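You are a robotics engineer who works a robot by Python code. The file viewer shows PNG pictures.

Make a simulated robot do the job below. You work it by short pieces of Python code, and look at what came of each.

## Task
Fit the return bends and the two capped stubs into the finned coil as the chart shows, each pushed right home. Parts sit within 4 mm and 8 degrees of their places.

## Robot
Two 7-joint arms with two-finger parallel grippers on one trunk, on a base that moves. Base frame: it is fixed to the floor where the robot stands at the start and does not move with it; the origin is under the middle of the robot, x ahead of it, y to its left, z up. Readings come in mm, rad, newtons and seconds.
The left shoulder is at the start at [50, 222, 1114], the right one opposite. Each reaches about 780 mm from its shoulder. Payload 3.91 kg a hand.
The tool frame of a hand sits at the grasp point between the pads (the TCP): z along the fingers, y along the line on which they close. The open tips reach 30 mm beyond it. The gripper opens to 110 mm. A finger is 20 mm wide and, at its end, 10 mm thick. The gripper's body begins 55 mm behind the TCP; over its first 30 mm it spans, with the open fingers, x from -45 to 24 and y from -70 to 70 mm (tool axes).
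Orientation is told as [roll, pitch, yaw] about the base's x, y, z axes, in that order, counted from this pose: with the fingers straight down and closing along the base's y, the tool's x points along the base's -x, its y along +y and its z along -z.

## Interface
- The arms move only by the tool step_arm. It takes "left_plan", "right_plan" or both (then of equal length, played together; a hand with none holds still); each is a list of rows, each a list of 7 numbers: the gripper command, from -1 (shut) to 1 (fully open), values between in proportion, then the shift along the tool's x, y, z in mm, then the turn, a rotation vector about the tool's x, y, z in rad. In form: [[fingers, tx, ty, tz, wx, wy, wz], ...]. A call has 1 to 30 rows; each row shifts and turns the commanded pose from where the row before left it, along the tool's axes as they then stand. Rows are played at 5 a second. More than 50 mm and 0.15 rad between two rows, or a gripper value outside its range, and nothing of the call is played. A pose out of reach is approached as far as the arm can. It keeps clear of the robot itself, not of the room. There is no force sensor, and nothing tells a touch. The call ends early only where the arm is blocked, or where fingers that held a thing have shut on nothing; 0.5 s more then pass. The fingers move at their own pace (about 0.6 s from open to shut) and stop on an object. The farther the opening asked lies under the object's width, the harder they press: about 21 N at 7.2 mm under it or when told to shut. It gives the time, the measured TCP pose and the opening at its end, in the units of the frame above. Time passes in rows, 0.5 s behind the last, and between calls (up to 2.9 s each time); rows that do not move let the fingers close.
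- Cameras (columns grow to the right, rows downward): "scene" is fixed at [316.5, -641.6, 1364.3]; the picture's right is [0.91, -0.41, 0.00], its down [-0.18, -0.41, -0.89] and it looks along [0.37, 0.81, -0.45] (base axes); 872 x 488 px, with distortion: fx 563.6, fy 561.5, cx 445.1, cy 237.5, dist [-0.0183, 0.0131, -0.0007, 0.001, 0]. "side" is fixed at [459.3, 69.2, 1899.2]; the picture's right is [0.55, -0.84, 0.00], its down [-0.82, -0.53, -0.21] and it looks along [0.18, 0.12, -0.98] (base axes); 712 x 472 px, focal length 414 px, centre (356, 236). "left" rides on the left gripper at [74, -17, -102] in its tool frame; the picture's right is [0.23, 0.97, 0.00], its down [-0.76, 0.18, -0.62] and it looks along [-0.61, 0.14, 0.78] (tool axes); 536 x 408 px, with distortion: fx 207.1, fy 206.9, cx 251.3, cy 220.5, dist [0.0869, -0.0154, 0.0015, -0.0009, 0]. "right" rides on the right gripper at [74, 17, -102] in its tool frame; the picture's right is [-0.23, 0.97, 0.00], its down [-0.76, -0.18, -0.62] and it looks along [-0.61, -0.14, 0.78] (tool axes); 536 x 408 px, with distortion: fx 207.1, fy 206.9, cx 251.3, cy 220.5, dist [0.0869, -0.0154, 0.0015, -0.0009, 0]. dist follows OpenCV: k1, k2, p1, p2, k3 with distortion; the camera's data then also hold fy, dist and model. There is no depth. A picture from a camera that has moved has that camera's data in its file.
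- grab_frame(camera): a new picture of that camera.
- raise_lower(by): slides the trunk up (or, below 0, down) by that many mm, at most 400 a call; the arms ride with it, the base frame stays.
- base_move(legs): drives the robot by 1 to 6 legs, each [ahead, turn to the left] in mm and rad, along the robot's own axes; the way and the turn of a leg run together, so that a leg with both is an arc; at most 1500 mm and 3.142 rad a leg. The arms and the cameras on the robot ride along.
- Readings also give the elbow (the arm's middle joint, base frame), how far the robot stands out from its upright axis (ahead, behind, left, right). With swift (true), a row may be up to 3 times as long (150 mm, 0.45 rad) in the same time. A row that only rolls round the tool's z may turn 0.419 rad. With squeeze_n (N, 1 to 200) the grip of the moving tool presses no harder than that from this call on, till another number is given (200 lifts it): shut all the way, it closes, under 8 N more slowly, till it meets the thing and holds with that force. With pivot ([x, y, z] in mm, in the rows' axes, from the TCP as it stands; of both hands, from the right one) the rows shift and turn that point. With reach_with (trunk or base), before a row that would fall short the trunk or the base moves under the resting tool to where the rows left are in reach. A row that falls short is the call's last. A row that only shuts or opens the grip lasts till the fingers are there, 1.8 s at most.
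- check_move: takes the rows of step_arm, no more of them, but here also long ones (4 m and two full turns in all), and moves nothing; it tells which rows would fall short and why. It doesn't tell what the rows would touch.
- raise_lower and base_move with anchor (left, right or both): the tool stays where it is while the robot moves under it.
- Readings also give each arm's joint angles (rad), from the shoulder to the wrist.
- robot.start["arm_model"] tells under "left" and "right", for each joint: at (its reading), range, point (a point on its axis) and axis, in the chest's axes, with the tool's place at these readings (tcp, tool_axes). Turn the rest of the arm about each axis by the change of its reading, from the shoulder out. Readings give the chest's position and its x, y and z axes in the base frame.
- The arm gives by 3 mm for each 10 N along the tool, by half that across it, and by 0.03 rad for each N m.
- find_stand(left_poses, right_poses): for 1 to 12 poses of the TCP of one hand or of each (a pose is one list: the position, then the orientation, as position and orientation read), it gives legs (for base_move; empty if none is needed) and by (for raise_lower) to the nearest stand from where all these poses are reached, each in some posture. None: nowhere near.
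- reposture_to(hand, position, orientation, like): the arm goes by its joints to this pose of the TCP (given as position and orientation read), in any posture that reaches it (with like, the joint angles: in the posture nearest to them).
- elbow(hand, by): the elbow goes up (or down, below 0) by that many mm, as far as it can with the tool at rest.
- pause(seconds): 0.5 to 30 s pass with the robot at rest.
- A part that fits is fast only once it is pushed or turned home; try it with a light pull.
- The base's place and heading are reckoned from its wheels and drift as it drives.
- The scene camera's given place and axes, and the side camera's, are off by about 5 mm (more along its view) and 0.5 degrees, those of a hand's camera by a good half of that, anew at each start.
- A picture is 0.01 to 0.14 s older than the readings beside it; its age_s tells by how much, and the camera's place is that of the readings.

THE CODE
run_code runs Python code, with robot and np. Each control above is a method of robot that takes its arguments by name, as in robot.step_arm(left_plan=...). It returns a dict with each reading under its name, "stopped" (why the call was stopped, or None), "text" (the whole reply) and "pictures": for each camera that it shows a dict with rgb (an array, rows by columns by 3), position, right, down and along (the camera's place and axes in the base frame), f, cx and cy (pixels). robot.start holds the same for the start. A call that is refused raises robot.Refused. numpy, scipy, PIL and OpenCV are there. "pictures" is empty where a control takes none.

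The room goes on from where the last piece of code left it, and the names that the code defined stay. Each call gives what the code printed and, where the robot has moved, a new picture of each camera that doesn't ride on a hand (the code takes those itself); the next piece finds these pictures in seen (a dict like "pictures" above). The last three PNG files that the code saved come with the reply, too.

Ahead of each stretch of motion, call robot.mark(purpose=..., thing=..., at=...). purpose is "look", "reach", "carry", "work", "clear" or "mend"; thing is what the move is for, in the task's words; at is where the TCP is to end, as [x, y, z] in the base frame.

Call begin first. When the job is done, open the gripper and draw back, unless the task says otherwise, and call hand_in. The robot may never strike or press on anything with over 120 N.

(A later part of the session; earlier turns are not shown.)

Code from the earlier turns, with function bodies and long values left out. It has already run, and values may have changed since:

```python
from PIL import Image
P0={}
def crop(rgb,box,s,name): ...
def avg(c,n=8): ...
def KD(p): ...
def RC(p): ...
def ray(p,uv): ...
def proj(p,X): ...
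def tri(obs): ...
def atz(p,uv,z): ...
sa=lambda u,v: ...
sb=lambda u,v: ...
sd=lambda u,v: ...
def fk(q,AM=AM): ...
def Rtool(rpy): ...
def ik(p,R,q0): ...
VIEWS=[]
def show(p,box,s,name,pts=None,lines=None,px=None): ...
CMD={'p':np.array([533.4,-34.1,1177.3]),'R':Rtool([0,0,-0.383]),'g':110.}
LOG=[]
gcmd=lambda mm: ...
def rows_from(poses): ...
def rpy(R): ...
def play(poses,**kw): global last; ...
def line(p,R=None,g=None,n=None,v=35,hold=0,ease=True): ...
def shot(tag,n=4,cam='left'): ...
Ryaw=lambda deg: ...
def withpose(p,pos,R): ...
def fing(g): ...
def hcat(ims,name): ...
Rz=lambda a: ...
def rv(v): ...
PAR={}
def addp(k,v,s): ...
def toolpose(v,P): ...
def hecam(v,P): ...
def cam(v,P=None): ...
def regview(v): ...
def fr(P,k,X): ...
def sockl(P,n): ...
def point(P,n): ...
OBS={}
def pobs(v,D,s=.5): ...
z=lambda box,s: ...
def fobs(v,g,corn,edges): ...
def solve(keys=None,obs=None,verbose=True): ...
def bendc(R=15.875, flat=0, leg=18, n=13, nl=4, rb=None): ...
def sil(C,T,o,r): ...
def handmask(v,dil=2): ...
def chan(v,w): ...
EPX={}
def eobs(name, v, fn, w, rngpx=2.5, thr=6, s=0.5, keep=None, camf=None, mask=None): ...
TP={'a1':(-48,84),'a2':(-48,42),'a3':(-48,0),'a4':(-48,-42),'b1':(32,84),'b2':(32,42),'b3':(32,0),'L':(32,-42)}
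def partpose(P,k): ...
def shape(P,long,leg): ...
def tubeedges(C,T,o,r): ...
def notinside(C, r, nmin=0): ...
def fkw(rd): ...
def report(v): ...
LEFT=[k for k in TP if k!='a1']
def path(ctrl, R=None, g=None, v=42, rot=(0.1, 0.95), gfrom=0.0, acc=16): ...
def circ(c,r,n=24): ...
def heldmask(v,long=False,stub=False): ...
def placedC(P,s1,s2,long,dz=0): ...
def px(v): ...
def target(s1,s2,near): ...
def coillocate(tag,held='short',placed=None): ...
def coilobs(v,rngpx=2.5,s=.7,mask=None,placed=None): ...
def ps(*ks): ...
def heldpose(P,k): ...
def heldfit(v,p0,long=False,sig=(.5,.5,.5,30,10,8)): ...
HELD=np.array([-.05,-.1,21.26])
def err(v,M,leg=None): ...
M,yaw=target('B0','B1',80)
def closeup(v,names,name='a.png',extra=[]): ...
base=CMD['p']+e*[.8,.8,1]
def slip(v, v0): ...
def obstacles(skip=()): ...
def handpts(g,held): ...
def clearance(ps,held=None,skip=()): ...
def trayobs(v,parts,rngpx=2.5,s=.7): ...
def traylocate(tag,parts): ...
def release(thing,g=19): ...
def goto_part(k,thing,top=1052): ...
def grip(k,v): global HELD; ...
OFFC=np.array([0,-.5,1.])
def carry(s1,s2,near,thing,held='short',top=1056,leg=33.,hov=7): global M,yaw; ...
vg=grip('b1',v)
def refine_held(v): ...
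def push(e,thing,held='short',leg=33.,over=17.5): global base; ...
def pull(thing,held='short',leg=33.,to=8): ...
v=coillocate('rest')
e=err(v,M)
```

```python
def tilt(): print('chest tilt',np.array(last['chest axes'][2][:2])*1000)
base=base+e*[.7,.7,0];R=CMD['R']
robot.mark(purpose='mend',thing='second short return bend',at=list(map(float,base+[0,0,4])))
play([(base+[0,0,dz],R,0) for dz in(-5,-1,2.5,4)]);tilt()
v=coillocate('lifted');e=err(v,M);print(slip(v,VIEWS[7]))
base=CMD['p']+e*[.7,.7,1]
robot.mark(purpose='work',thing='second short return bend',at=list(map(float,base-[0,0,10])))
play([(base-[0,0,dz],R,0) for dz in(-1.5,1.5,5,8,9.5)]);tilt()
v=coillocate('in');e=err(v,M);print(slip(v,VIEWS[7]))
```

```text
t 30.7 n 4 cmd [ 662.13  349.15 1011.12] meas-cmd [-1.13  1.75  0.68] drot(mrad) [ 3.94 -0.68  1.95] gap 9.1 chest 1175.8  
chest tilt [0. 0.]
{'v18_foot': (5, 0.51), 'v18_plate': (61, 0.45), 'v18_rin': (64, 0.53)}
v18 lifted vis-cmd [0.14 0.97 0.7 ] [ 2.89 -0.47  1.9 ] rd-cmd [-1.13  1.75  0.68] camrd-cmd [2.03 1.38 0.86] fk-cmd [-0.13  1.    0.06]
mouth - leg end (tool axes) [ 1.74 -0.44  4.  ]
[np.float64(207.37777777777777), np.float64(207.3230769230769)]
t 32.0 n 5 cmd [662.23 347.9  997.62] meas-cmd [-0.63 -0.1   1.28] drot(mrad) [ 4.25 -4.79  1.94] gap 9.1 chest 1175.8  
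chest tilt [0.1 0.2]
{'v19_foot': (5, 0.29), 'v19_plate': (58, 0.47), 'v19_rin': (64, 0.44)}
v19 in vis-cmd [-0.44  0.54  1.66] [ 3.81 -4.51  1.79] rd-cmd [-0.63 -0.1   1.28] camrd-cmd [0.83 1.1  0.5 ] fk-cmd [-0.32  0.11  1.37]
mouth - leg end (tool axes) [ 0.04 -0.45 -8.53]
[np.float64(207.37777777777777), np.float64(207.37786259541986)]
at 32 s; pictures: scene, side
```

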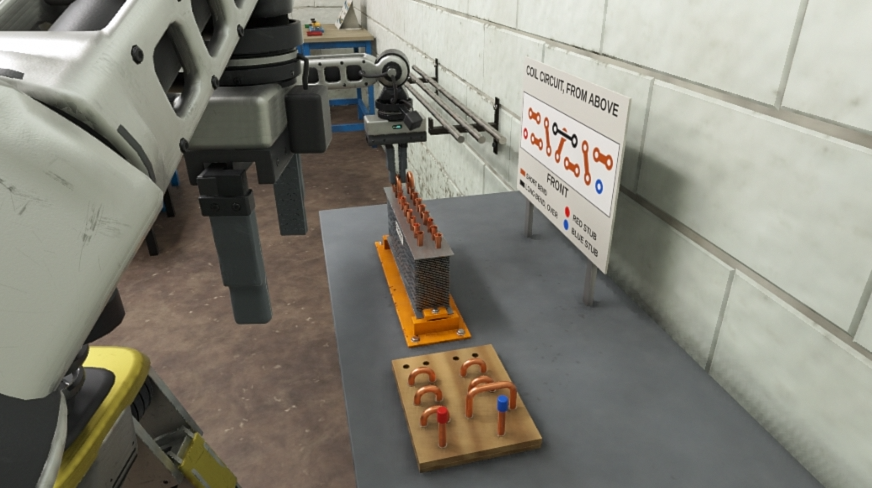

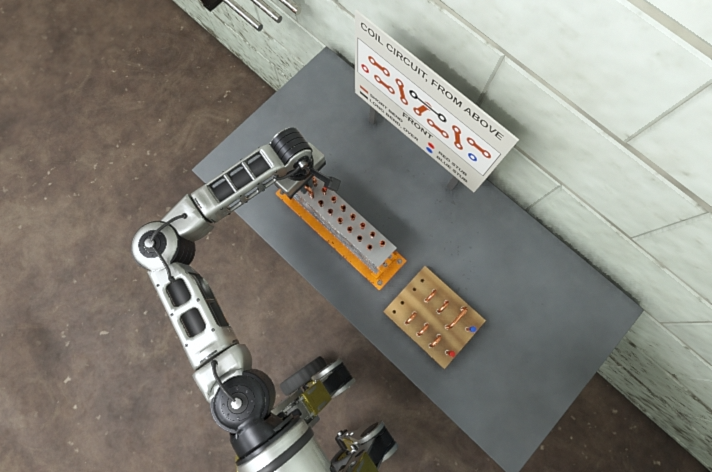

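```python
robot.mark(purpose='work',thing='second short return bend',at=list(map(float,base-[0,0,10])))
play([(base-[0,0,dz],R,0) for dz in(12,15,18,19.5,19.5)]);tilt()
v=coillocate('pushed');e=err(v,M);print(slip(v,VIEWS[7]))
robot.mark(purpose='work',thing='second short return bend, light pull',at=list(map(float,base-[0,0,10])))
play([(base-[0,0,dz],R,0) for dz in(15,11.5,9.7,8.9,8.7)]);tilt()
v=coillocate('pulled');e=err(v,M);print(slip(v,VIEWS[7]));sc=closeup(v,['F1','F2'])
```

```text
t 33.1 n 5 cmd [662.23 347.9  987.62] meas-cmd [-0.03 -0.4   8.78] drot(mrad) [  2.73 -13.66   3.92] gap 9.1 chest 1176.2  
chest tilt [-1.6 -0.6]
{'v20_foot': (5, 0.55), 'v20_plate': (58, 0.5), 'v20_rin': (64, 0.63)}
v20 pushed vis-cmd [-0.14  0.53 10.03] [  2.16 -12.29   3.3 ] rd-cmd [-0.03 -0.4   8.78] camrd-cmd [1.5  1.42 9.94] fk-cmd [-0.6   0.28  9.32]
mouth - leg end (tool axes) [  0.06   0.19 -10.17]
[np.float64(207.37777777777777), np.float64(207.51923076923077)]
t 34.3 n 5 cmd [662.23 347.9  998.42] meas-cmd [ 0.37  0.2  -0.92] drot(mrad) [4.11 0.31 2.95] gap 9.1 chest 1176.3  
chest tilt [0.  0.1]
{'v21_foot': (5, 0.55), 'v21_plate': (58, 0.52), 'v21_rin': (64, 0.61)}
v21 pulled vis-cmd [0.45 0.5  0.51] [ 3.51 -0.65  1.37] rd-cmd [ 0.37  0.2  -0.92] camrd-cmd [1.62 1.65 1.06] fk-cmd [ 0.24 -0.18  0.45]
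mouth - leg end (tool axes) [ 0.11  0.25 -8.89]
[np.float64(207.37777777777777), np.float64(207.59574468085106)]
at 34 s; pictures: scene, side, a.png
```

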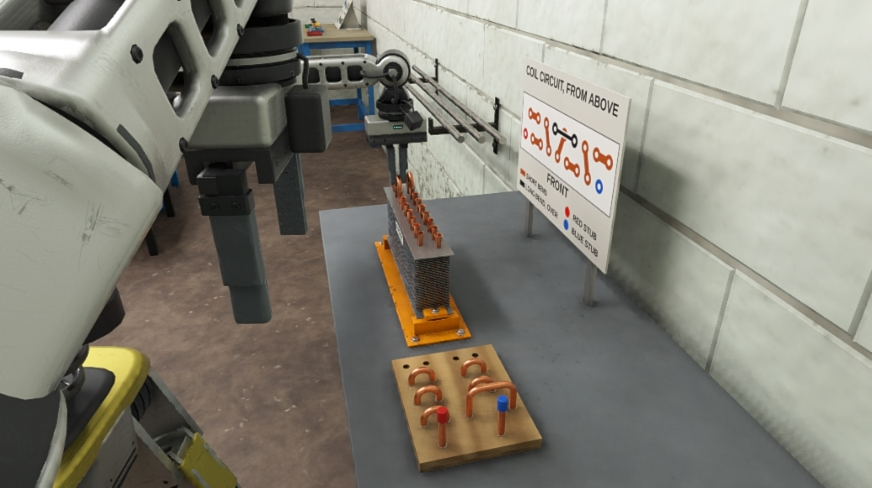

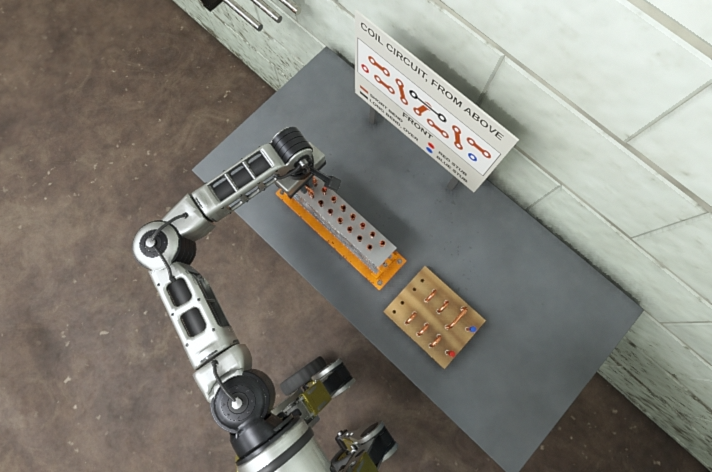

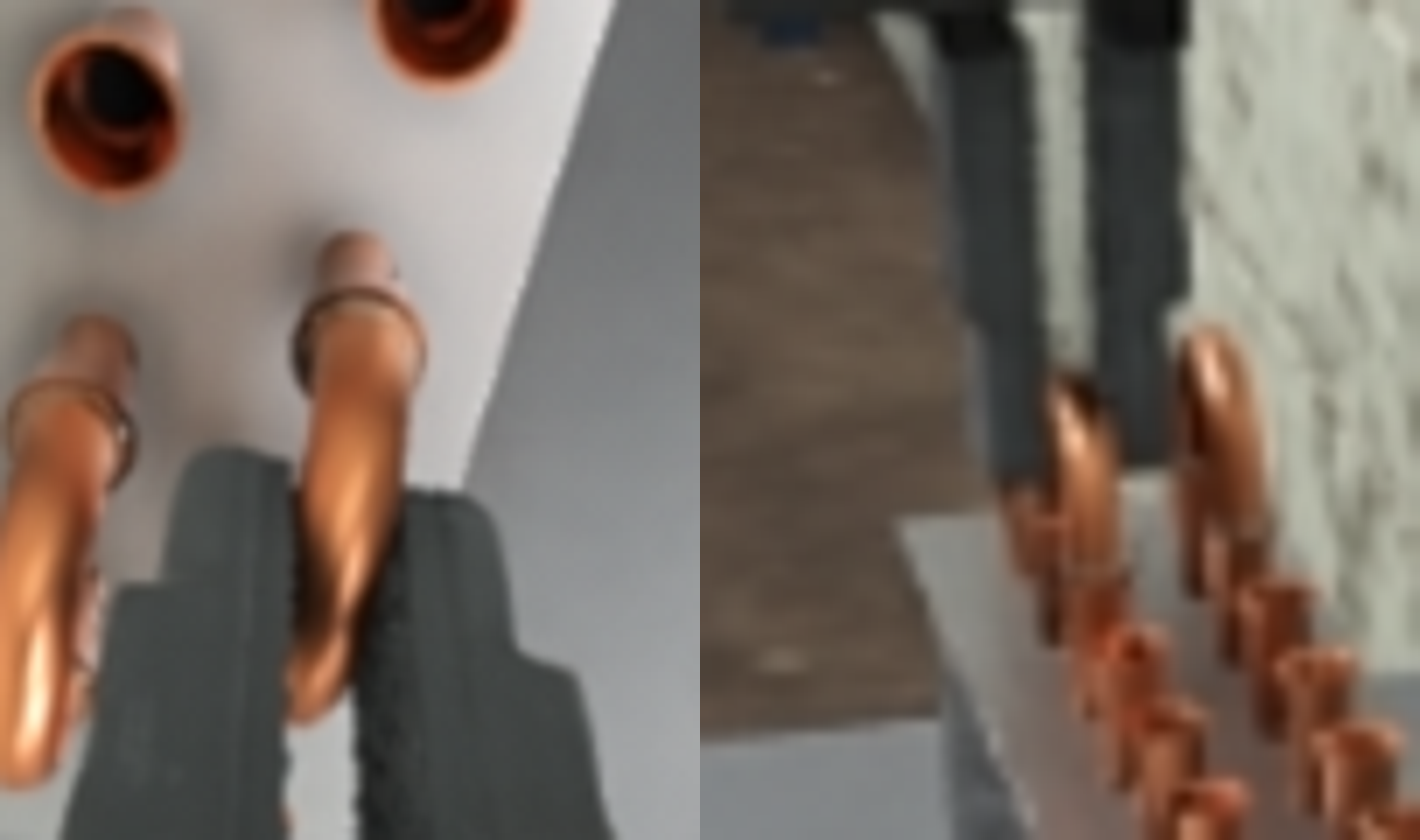

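```python
ims=[]
for vi,n in[(6,'F3'),(6,'F2'),(8,'F3'),(8,'F2'),(20,'B3'),(20,'B2')]:
    w=VIEWS[vi];c=cam(w);S=point(PAR,n);u=proj(c,S).astype(int);c=dict(c);c['rgb']=(255*(w['rgb']/255.)**.55).astype(np.uint8)
    box=(u[0]-19,u[1]-19,u[0]+19,u[1]+19)
    a=show(c,box,8,None);b=show(c,box,8,None,lines=[circ(S-[0,0,10],5.0,40),circ(S,6.3,40)])
    o=Image.new('RGB',(a.width,2*a.height));o.paste(a,(0,0));o.paste(b,(0,a.height));ims.append(o)
hcat(ims,'a.png')
ims=[show(VIEWS[i],(235,135,275,175),8,None) for i in(8,9,10,11)];hcat(ims,'b.png')
ims=[show(VIEWS[i],(235,135,275,175),8,None) for i in(15,16,20,21)];hcat(ims,'c.png')
```

```text
at 34 s; pictures: a.png, b.png, c.png
```

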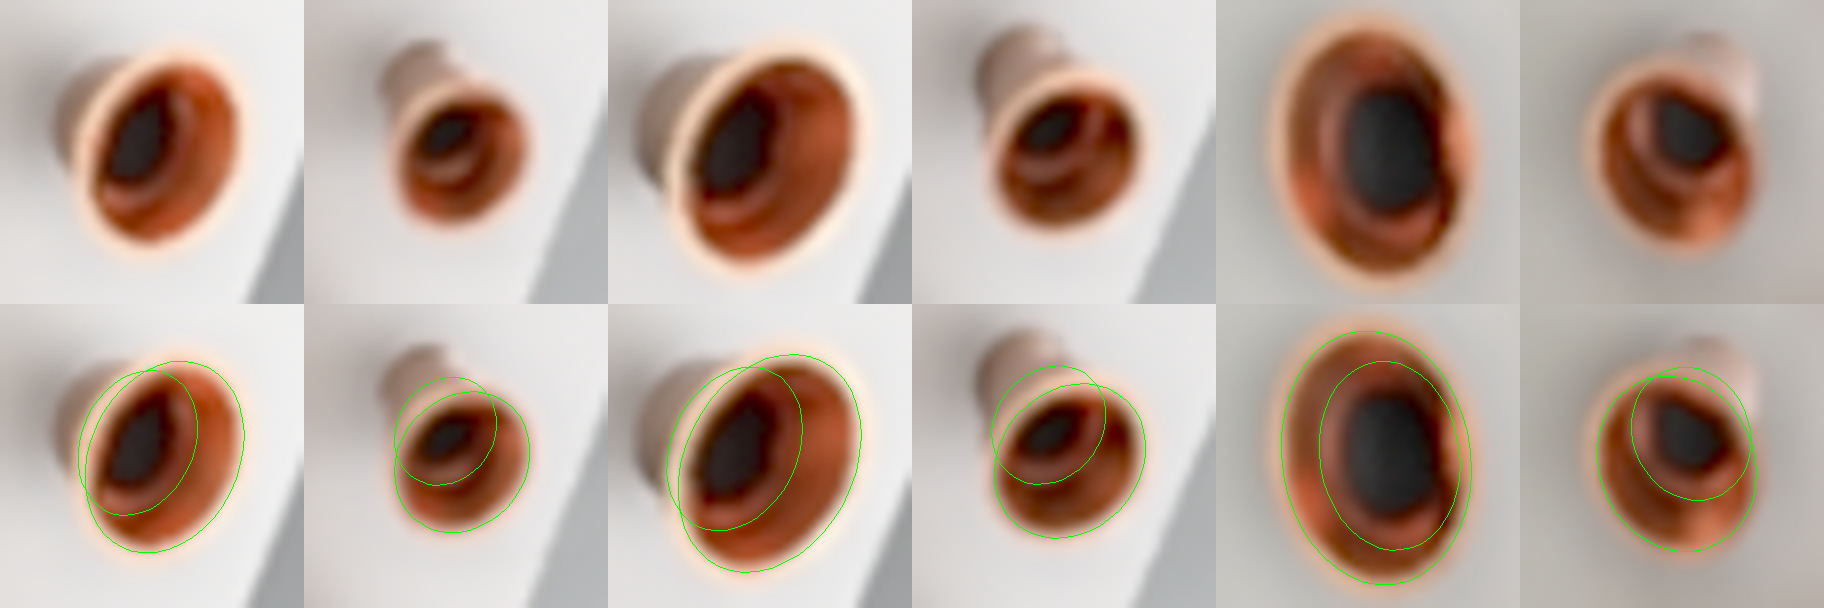

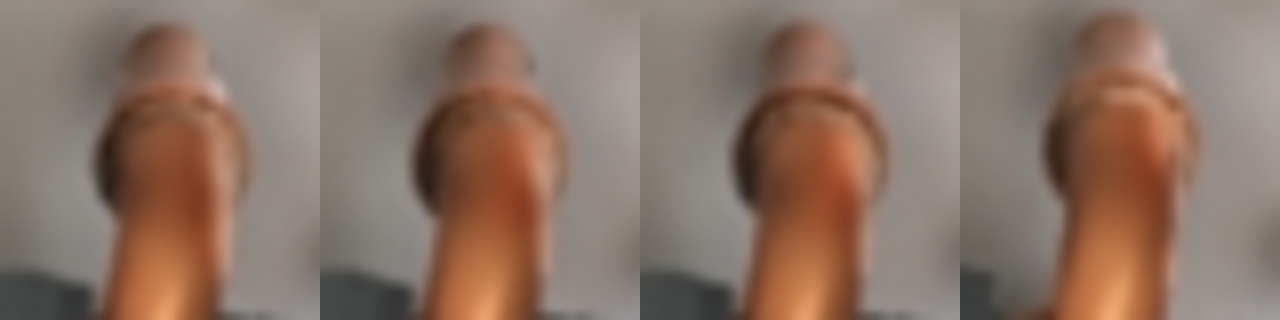

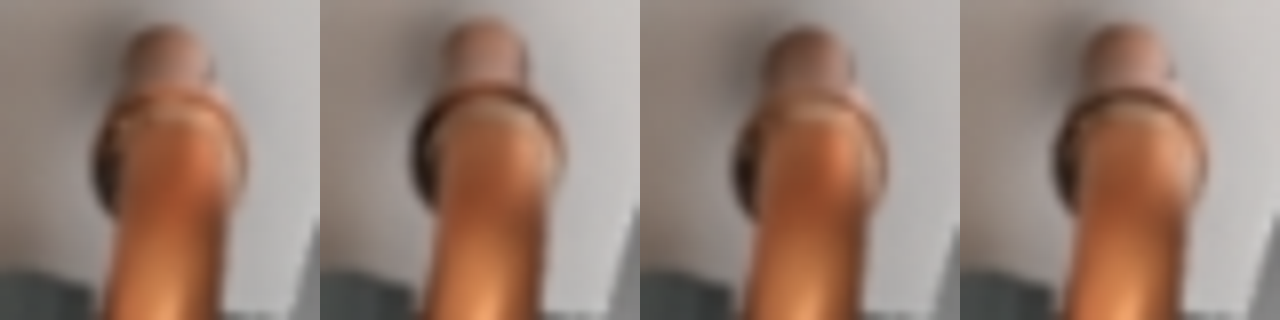

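```python
robot.mark(purpose='mend',thing='second short return bend',at=list(map(float,base+[0,0,2])))
play([(base+[0,0,dz],R,0) for dz in(-4,4,14,22,24,20,11,5,2.5,2)]);tilt()
v=coillocate('lifted');e=err(v,M);print(slip(v,VIEWS[7]))
assert np.linalg.norm(e[:2])<1.6
base=CMD['p']+e*[.6,.6,1]
robot.mark(purpose='work',thing='second short return bend',at=list(map(float,base-[0,0,10])))
play([(base-[0,0,dz],R,0) for dz in(0,3,6,9,12,15,18,19.5,19.5)]);tilt()
v=coillocate('pushed');e=err(v,M);print(slip(v,VIEWS[7]))
robot.mark(purpose='work',thing='second short return bend, light pull',at=list(map(float,base-[0,0,10])))
play([(base-[0,0,dz],R,0) for dz in(16,13,11.2,10.5,10.4)]);tilt()
v=coillocate('unloaded');e=err(v,M);print(slip(v,VIEWS[7]))
play([(base-[0,0,dz],R,0) for dz in(9.7,9.4,9.4)]);tilt()
v=coillocate('pulled');e=err(v,M);print(slip(v,VIEWS[7]))
```

```text
t 36.6 n 10 cmd [ 662.23  347.9  1009.12] meas-cmd [ 0.07 -0.5  -0.22] drot(mrad) [2.14 0.65 2.95] gap 9.1 chest 1176.4  
chest tilt [0. 0.]
{'v22_foot': (5, 0.33), 'v22_plate': (59, 0.45), 'v22_rin': (64, 0.39)}
v22 lifted vis-cmd [-0.37  0.19  0.8 ] [ 1.88 -0.33  1.21] rd-cmd [ 0.07 -0.5  -0.22] camrd-cmd [0.21 0.87 1.45] fk-cmd [-0.69 -0.8   0.67]
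mouth - leg end (tool axes) [-0.39 -0.5   2.1 ]
[np.float64(207.37777777777777), np.float64(207.49267399267399)]
t 38.5 n 9 cmd [662.57 348.09 987.51] meas-cmd [-1.07  1.11  8.89] drot(mrad) [  1.73 -13.49   0.93] gap 9.1 chest 1174.8  
chest tilt [-1.8 -1. ]
{'v23_foot': (5, 0.26), 'v23_plate': (56, 0.46), 'v23_rin': (64, 0.48)}
v23 pushed vis-cmd [-0.39  0.43 10.05] [  0.31 -12.8    1.67] rd-cmd [-1.07  1.11  8.89] camrd-cmd [-0.13  2.32 10.25] fk-cmd [-1.09  0.3   7.87]
mouth - leg end (tool axes) [  0.08   0.29 -10.25]
[np.float64(207.37777777777777), np.float64(207.51492537313433)]
t 39.6 n 5 cmd [662.57 348.09 996.61] meas-cmd [-0.57  1.11 -0.11] drot(mrad) [ 3.43 -3.64  0.95] gap 9.1 chest 1176.1  
chest tilt [-0.2 -0.1]
{'v24_foot': (5, 0.64), 'v24_plate': (57, 0.47), 'v24_rin': (64, 0.69)}
v24 unloaded vis-cmd [0.07 0.38 1.07] [ 1.72 -2.8   1.25] rd-cmd [-0.57  1.11 -0.11] camrd-cmd [0.75 1.46 0.99] fk-cmd [-0.12 -0.65  0.84]
mouth - leg end (tool axes) [  0.1    0.3  -10.14]
[np.float64(207.37777777777777), np.float64(207.53041825095056)]
t 40.3 n 3 cmd [662.57 348.09 997.61] meas-cmd [-0.57  1.21 -1.11] drot(mrad) [ 3.77 -1.67  0.95] gap 9.1 chest 1176.2  
chest tilt [0. 0.]
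{'v25_foot': (5, 0.56), 'v25_plate': (56, 0.48), 'v25_rin': (64, 0.51)}
v25 pulled vis-cmd [0.02 0.46 0.06] [ 1.69 -1.2   1.16] rd-cmd [-0.57  1.21 -1.11] camrd-cmd [0.69 1.57 0.01] fk-cmd [-0.38 -0.38 -0.21]
mouth - leg end (tool axes) [  0.15   0.18 -10.14]
[np.float64(207.37777777777777), np.float64(207.50378787878788)]
at 40 s; pictures: scene, side
```

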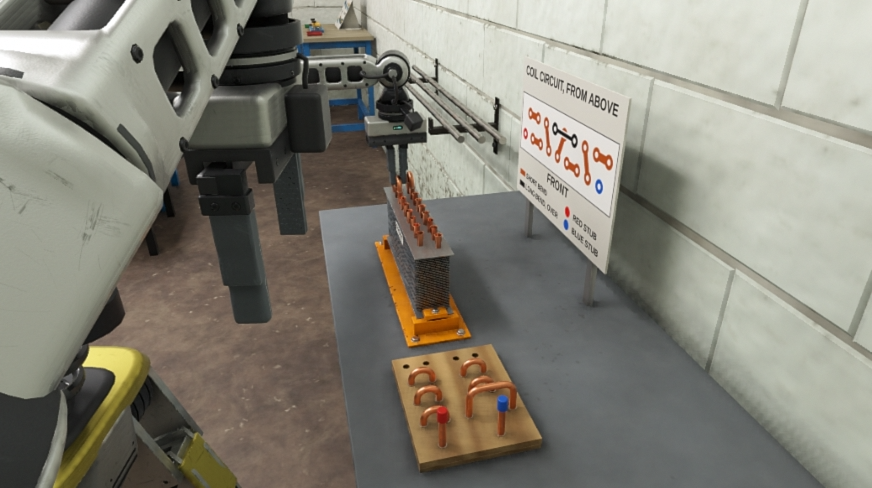

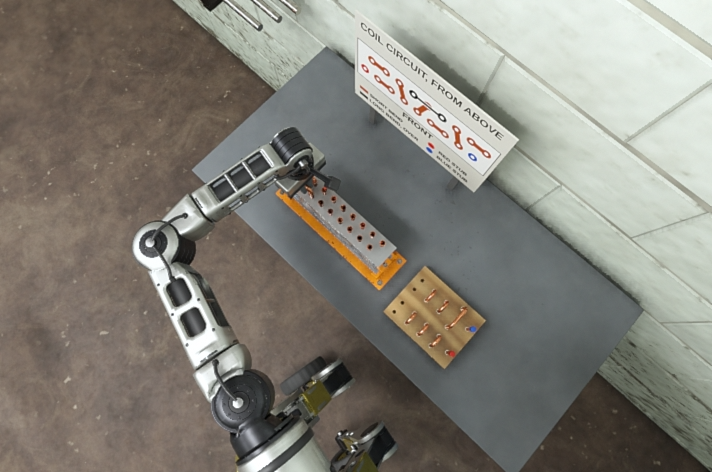

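```python
v=coillocate('rest');e=err(v,M)
play([(base-[0,0,dz],R,0) for dz in(8.8,8.6,8.6)]);tilt()
v=coillocate('pulled');e=err(v,M);print(slip(v,VIEWS[7]))
```

```text
{'v26_foot': (5, 0.59), 'v26_plate': (57, 0.48), 'v26_rin': (63, 0.5)}
v26 rest vis-cmd [0.03 0.46 0.06] [ 1.74 -1.2   1.02] rd-cmd [-0.57  1.21 -1.11] camrd-cmd [0.69 1.57 0.01] fk-cmd [-0.38 -0.38 -0.21]
mouth - leg end (tool axes) [  0.15   0.19 -10.15]
t 41.0 n 3 cmd [662.57 348.09 998.41] meas-cmd [-0.07 -0.79 -1.01] drot(mrad) [ 3.43 -3.64  0.95] gap 9.1 chest 1176.2  
chest tilt [0. 0.]
{'v27_foot': (5, 0.32), 'v27_plate': (57, 0.5), 'v27_rin': (63, 0.56)}
v27 pulled vis-cmd [-0.04  0.45  0.6 ] [ 2.37 -2.02  0.86] rd-cmd [-0.07 -0.79 -1.01] camrd-cmd [1.4  1.68 1.41] fk-cmd [-0.63 -0.97  0.53]
mouth - leg end (tool axes) [ 0.17  0.15 -8.8 ]
[np.float64(207.37777777777777), np.float64(207.48888888888888)]
at 41 s; pictures: scene, side
```

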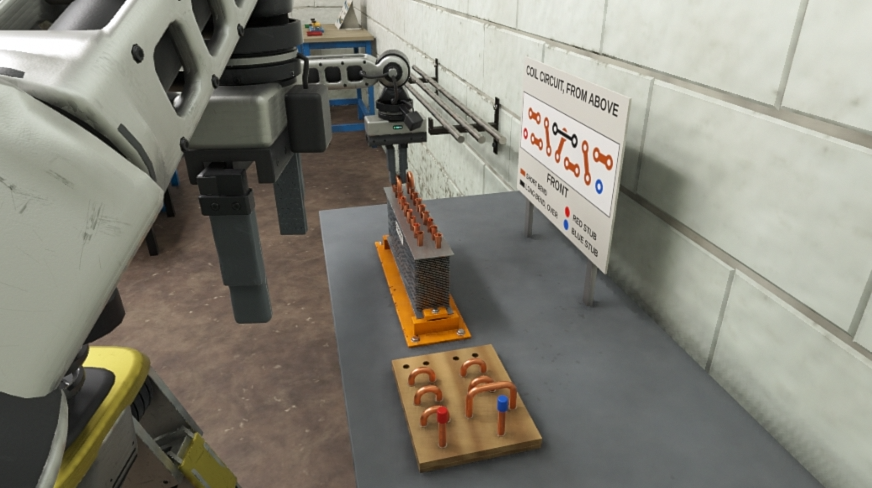

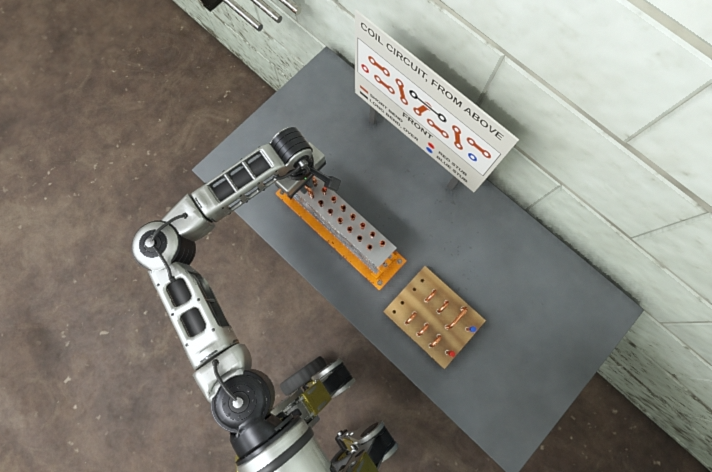

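```python
v=coillocate('rest');e=err(v,M)
robot.mark(purpose='work',thing='second short return bend',at=list(map(float,base-[0,0,10])))
r=play([(base-[0,0,dz],R,0) for dz in(11,15,19,22,24.5,26,26)]);tilt()
v=coillocate('pushed');e=err(v,M);print(slip(v,VIEWS[7]));sc=closeup(v,['F1','F2'])
```

```text
{'v28_foot': (5, 0.54), 'v28_plate': (57, 0.5), 'v28_rin': (63, 0.57)}
v28 rest vis-cmd [-0.04  0.45  0.61] [ 2.39 -1.95  0.9 ] rd-cmd [-0.07 -0.79 -1.01] camrd-cmd [1.4  1.68 1.41] fk-cmd [-0.63 -0.97  0.53]
mouth - leg end (tool axes) [ 0.17  0.15 -8.79]
t 42.5 n 7 cmd [662.57 348.09 981.01] meas-cmd [ 0.23 -0.19  9.29] drot(mrad) [  0.92 -12.34   1.93] gap 9.2 chest 1176.7  
chest tilt [-1.7 -1.2]
{'v29_foot': (5, 0.42), 'v29_plate': (56, 0.54), 'v29_rin': (64, 0.74)}
v29 pushed vis-cmd [ 0.07 -0.46 10.33] [  0.07 -11.5    1.44] rd-cmd [ 0.23 -0.19  9.29] camrd-cmd [ 0.59 -0.32 10.63] fk-cmd [ 0.04 -0.14 11.08]
mouth - leg end (tool axes) [ -0.75   0.77 -16.48]
[np.float64(207.37777777777777), np.float64(213.50347222222223)]
at 43 s; pictures: scene, side, a.png
```

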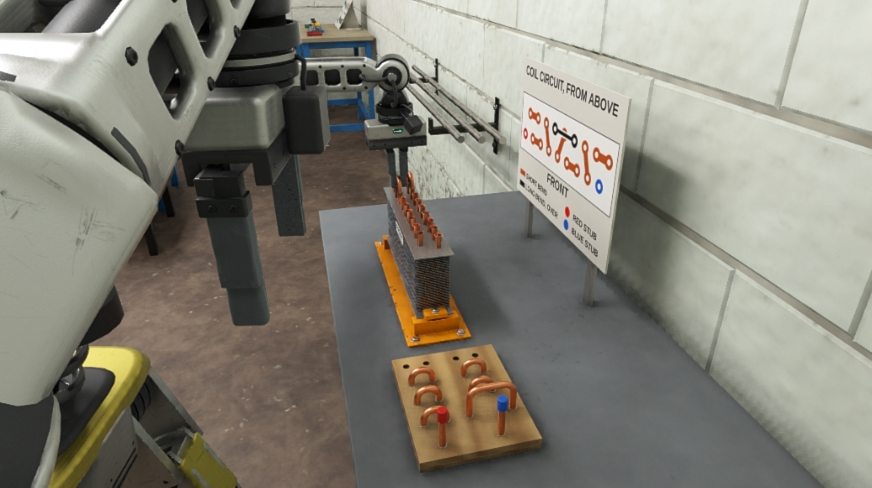

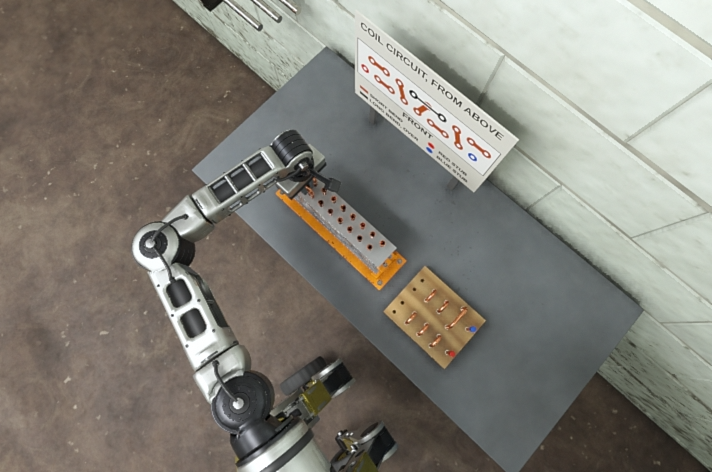

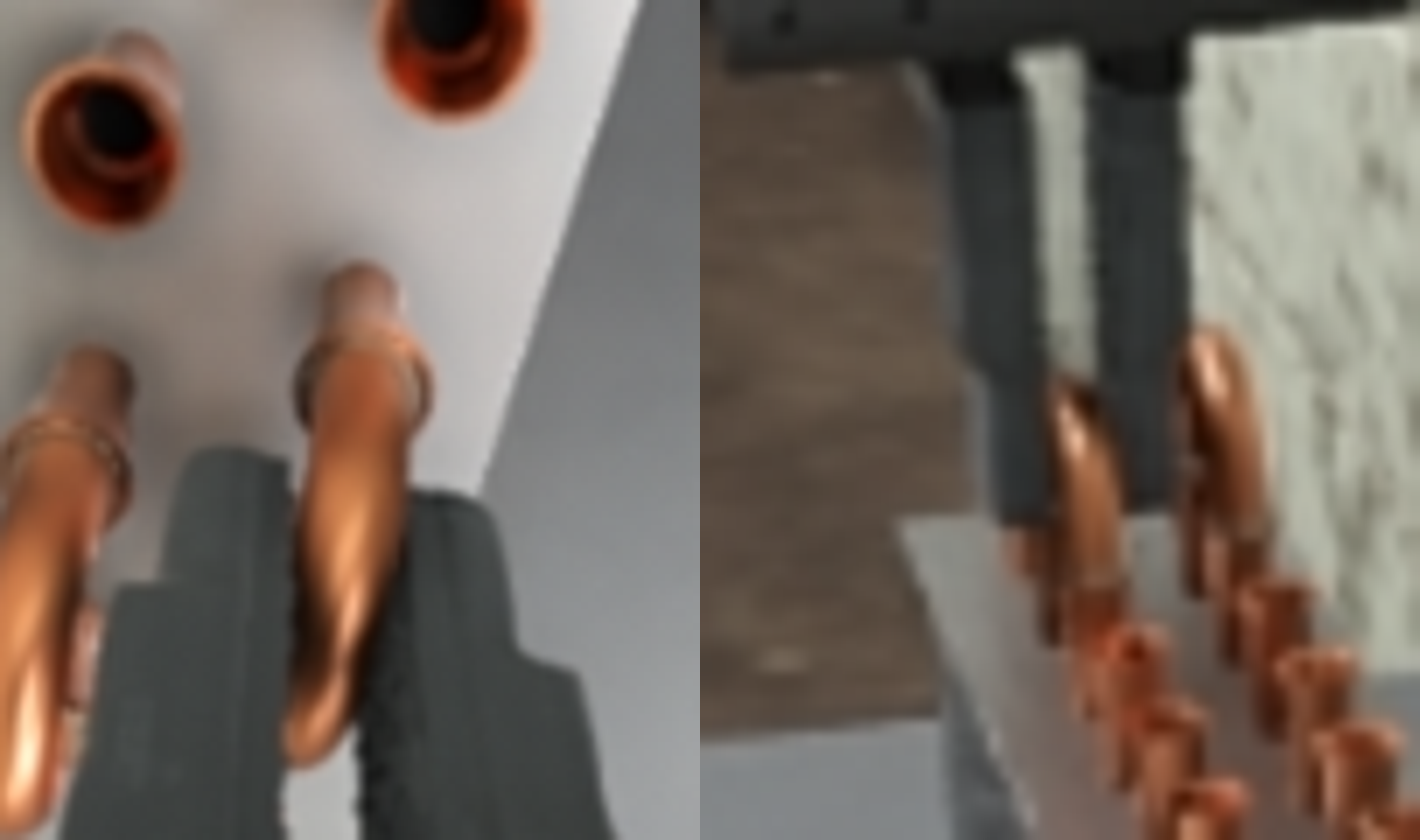

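```python
addp('floor',[10,3.6],[4,1]);names_f=[]
for it in range(3):
    names_f=[]
    for vi,ns in[(5,['F8','B8','B7']),(6,['F3','F2','B2','B3','F4']),(8,['F3','F2','B2','B3']),(14,['B3','B2','F3','F4']),(20,['B3','B2','F3']),(29,['B3','B2','F3'])]:
        w=VIEWS[vi];S=np.array([point(PAR,n) for n in ns]).repeat(16,0)
        th=np.tile(np.linspace(0,2*np.pi,17)[:-1],len(ns));N=np.c_[np.cos(th),np.sin(th),0*th];T=np.c_[-np.sin(th),np.cos(th),0*th]
        def fn(P,o,S=S,N=N,T=T):
            X=S-[0,0,P['floor'][0]]+N*P['floor'][1];return X,X+T*.1,X+N*.1
        def keep(X,o,S=S):
            Y=X+(o-X)*((S[:,2]-X[:,2])/(o[2]-X[:,2]))[:,None];return np.linalg.norm((Y-S)[:,:2],axis=1)<4.6
        if eobs('FL%d'%vi,w,fn,[-1,0,0],1.5,thr=8,keep=keep): names_f.append('FL%d'%vi)
    solve(['floor'],names_f,verbose=it==2)
for k in names_f: OBS.pop(k)
hcat([show(VIEWS[i],(190,10,360,150),4,None,px=EPX['FL%d'%i]) for i in(6,20)],'a.png')
c=cam(P0['scene']);L=[]
for n in('F8','B8'):
    L+=[circ(point(PAR,n)-[0,0,dd],r_) for dd,r_ in((0,7.2),(11,5.8))]
hcat([show(c,(410,225,450,255),16,None),show(c,(410,225,450,255),16,None,lines=L)],'b.png')
```

```text
floor [11.96  3.8 ] +- [0.22 0.03]
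{'FL5': (21, 0.5), 'FL6': (38, 0.61), 'FL8': (32, 0.36), 'FL14': (37, 0.61), 'FL20': (31, 0.49), 'FL29': (33, 0.67)}
at 43 s; pictures: a.png, b.png
```

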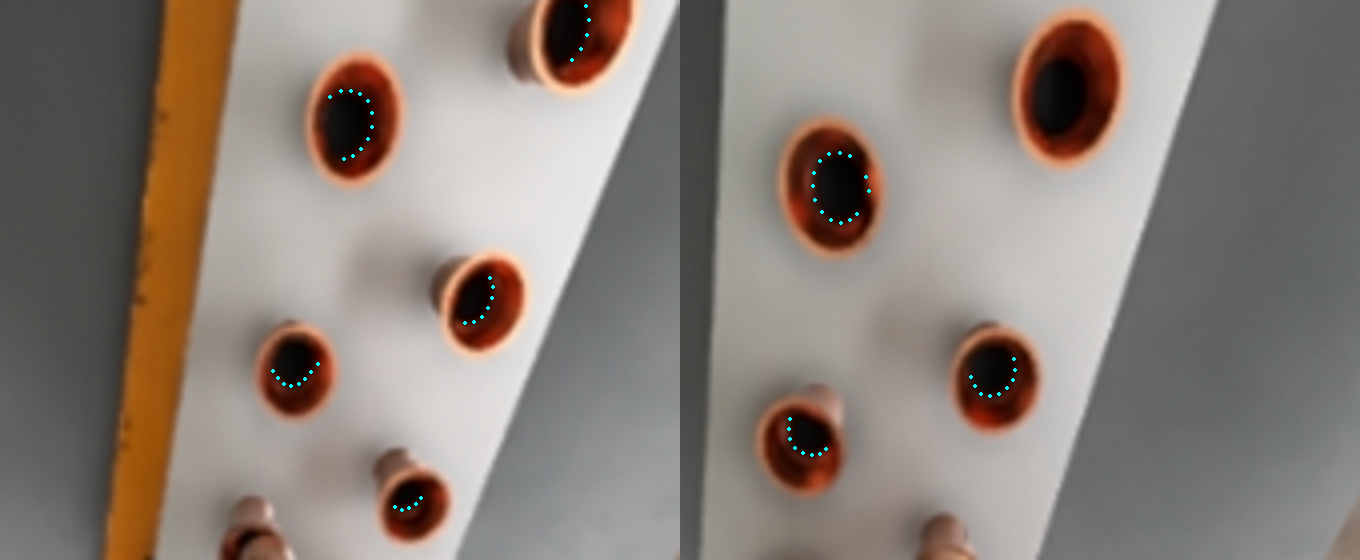

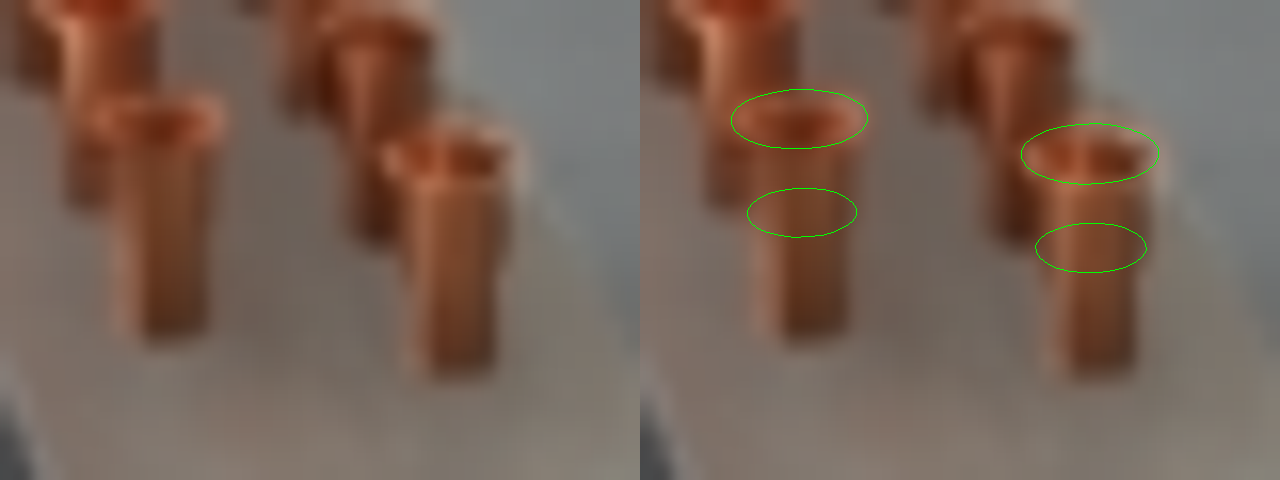

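```python
SC={'before':sc}
robot.mark(purpose='work',thing='second short return bend, press home',at=list(map(float,base+[0,0,1])))
r=play([(base-[0,0,dz],R,g) for dz,g in((21,0),(17,0),(16.5,17),(9,17),(-2,17),(-8,17),(-8,0))]);tilt()
v=coillocate('above',held='short');tp,tR=toolpose(v,PAR);print('tips - mouth',tp+tR@[0,0,30]-M)
SC['free']=closeup(v,['F1','F2'])
tb=CMD['p']-(tp+tR@[0,0,30]-M)*[.7,.7,1]+[0,0,27.6]
r=play([(tb-[0,0,dz],R,0) for dz in(-1.5,1.5,4,5)]);tilt()
v=coillocate('touch',held='short');tp,tR=toolpose(v,PAR);print('tips - mouth',tp+tR@[0,0,30]-M)
r=play([(tb-[0,0,dz],R,0) for dz in(8,11,14,16.5,18,18)]);tilt()
v=coillocate('press',held='short');tp,tR=toolpose(v,PAR);print('tips - mouth',tp+tR@[0,0,30]-M)
SC['press']=closeup(v,['F1','F2'],'b.png')
```

```text
t 44.8 n 7 cmd [ 662.57  348.09 1015.01] meas-cmd [ 0.13 -0.59  0.39] drot(mrad) [4.45 2.28 2.96] gap 0.0 chest 1176.1  
chest tilt [0. 0.]
{'v30_foot': (5, 0.38), 'v30_plate': (62, 0.42), 'v30_rin': (64, 0.36)}
v30 above vis-cmd [0.64 0.56 1.38] [3.24 1.93 0.91] rd-cmd [ 0.13 -0.59  0.39] camrd-cmd [0.89 0.83 1.87] fk-cmd [ 0.46 -0.12  1.05]
tips - mouth [ 0.56 -0.03 32.65]
t 45.9 n 4 cmd [ 662.17  348.11 1004.96] meas-cmd [0.53 0.99 7.44] drot(mrad) [ 6.22 -5.13  1.94] gap 0.0 chest 1175.7  
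chest tilt [-1.1 -0.5]
{'v31_foot': (5, 0.66), 'v31_plate': (62, 0.43), 'v31_rin': (64, 0.42)}
v31 touch vis-cmd [-0.2   0.49  8.05] [ 4.85 -5.85  1.74] rd-cmd [0.53 0.99 7.44] camrd-cmd [1.84 0.9  9.23] fk-cmd [-0.17  0.59  7.2 ]
tips - mouth [-0.44 -0.04 29.27]
t 47.3 n 6 cmd [662.17 348.11 991.96] meas-cmd [ 1.23  1.59 20.84] drot(mrad) [  4.67 -20.08   3.88] gap 0.0 chest 1176.1  
chest tilt [-3.6 -1.7]
{'v32_foot': (5, 0.52), 'v32_plate': (61, 0.4), 'v32_rin': (64, 0.56)}
v32 press vis-cmd [ 0.36  0.35 20.77] [  3.86 -18.83   3.16] rd-cmd [ 1.23  1.59 20.84] camrd-cmd [ 0.96  1.3  21.41] fk-cmd [ 0.6   1.39 20.3 ]
tips - mouth [ 0.51 -0.2  28.99]
at 47 s; pictures: scene, side, a.png, b.png
```

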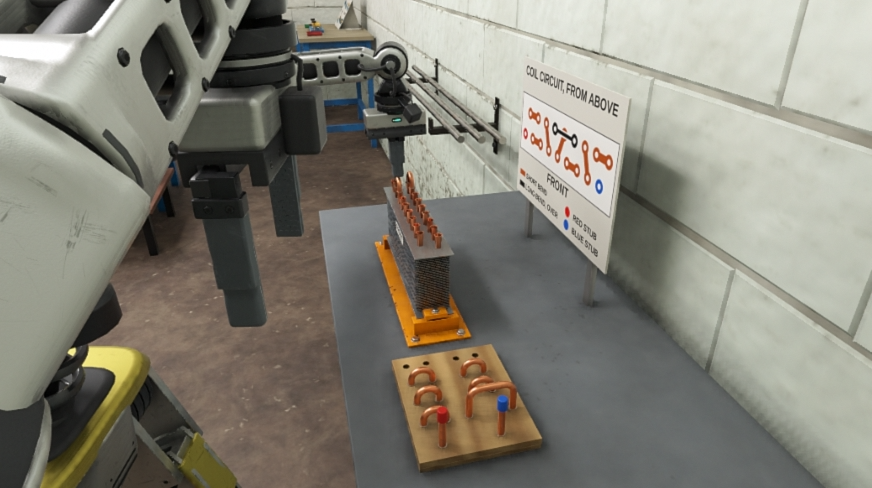

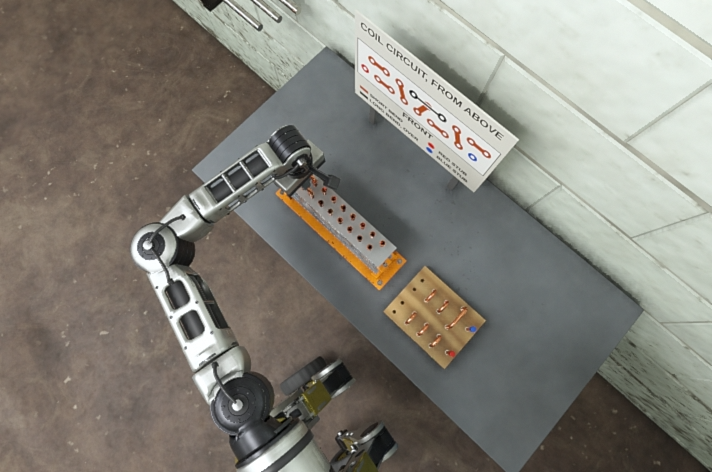

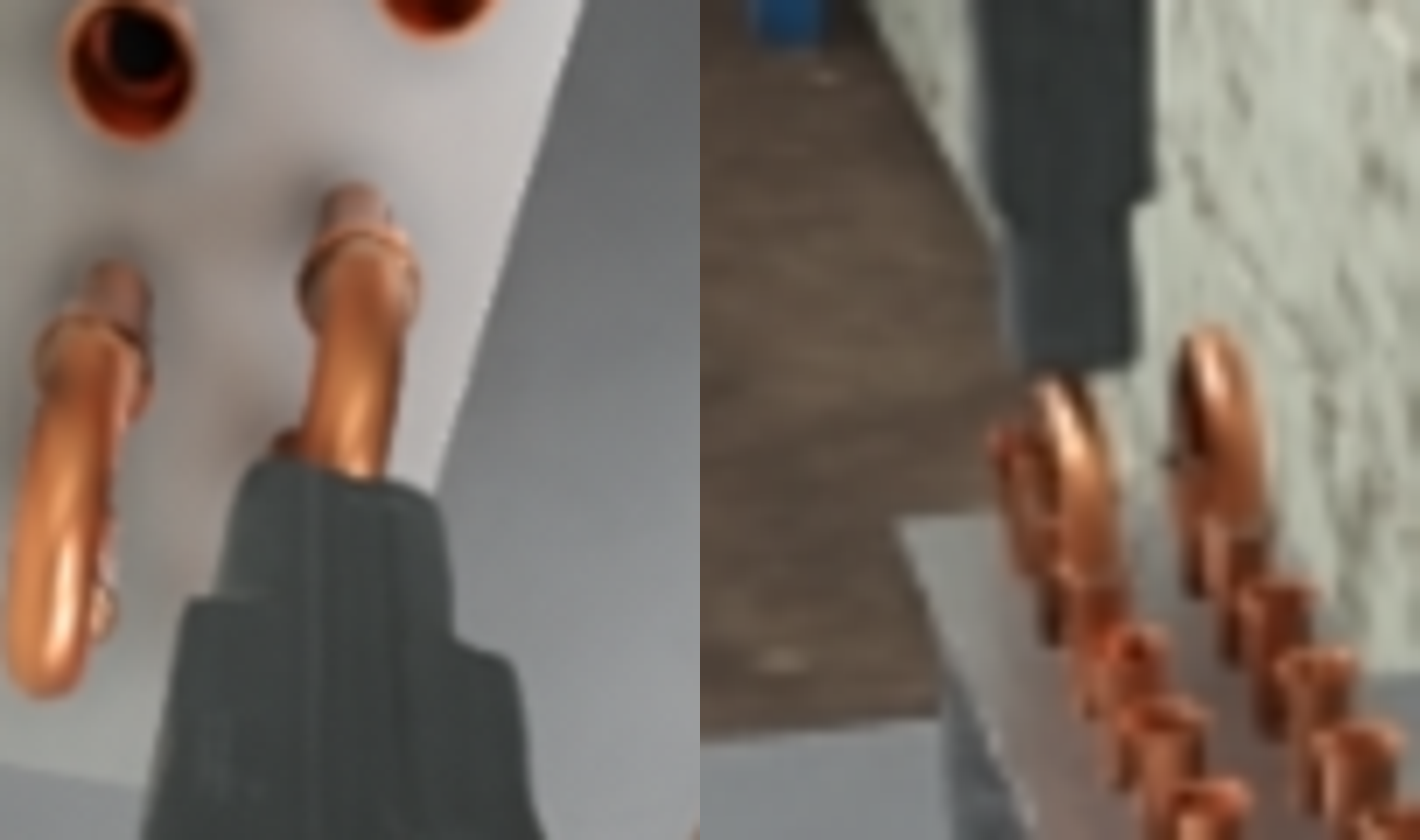

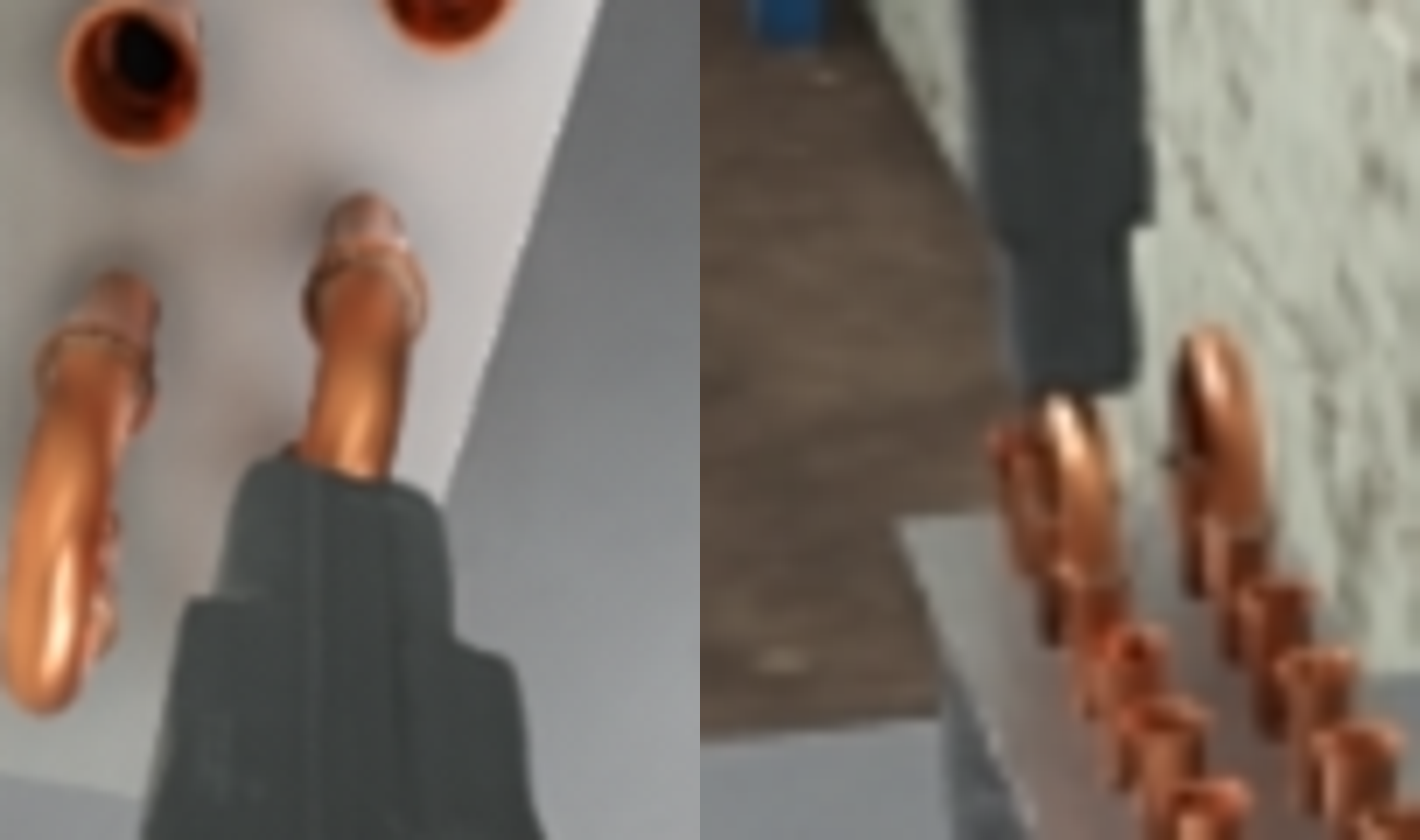

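```python
robot.mark(purpose='work',thing='second short return bend, light pull',at=list(map(float,base-[0,0,10])))
r=play([(base-[0,0,dz],R,g) for dz,g in((7,0),(-2,0),(-7,0),(-7,18),(2,18),(8,18),(10.2,18),(10.2,0))]);tilt()
v=coillocate('regrip');e=err(v,M);print(slip(v,VIEWS[7]))
r=play([(base-[0,0,dz],R,0) for dz in(9,8.2,8)]);tilt()
v=coillocate('pulled');e=err(v,M);print(slip(v,VIEWS[7]))
```

```text
t 49.7 n 8 cmd [662.57 348.09 996.81] meas-cmd [-0.77  0.31 -1.11] drot(mrad) [ 1.8  -1.33 -0.05] gap 8.7 chest 1176.4  
chest tilt [0. 0.]
{'v33_foot': (5, 0.43), 'v33_plate': (58, 0.51), 'v33_rin': (64, 0.49)}
v33 regrip vis-cmd [-0.75 -0.09  0.21] [ 0.75 -2.01 -1.46] rd-cmd [-0.77  0.31 -1.11] camrd-cmd [-0.22  0.36 -1.09] fk-cmd [-0.35 -1.43  0.43]
mouth - leg end (tool axes) [ -0.56  -0.44 -10.79]
[np.float64(207.37777777777777), np.float64(209.19534050179212)]
t 50.6 n 3 cmd [662.57 348.09 999.01] meas-cmd [-1.47  0.51  1.49] drot(mrad) [ 1.8  -1.33 -0.05] gap 8.8 chest 1176.4  
chest tilt [-0.1  0. ]
{'v34_foot': (5, 0.44), 'v34_plate': (56, 0.46), 'v34_rin': (64, 0.5)}
v34 pulled vis-cmd [-0.67 -0.16  0.94] [ 1.46 -0.93 -1.56] rd-cmd [-1.47  0.51  1.49] camrd-cmd [ 1.14 -0.75  1.41] fk-cmd [-0.74 -1.05  1.02]
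mouth - leg end (tool axes) [-0.59 -0.41 -7.87]
[np.float64(207.37777777777777), np.float64(209.16920152091254)]
at 51 s; pictures: scene, side
```

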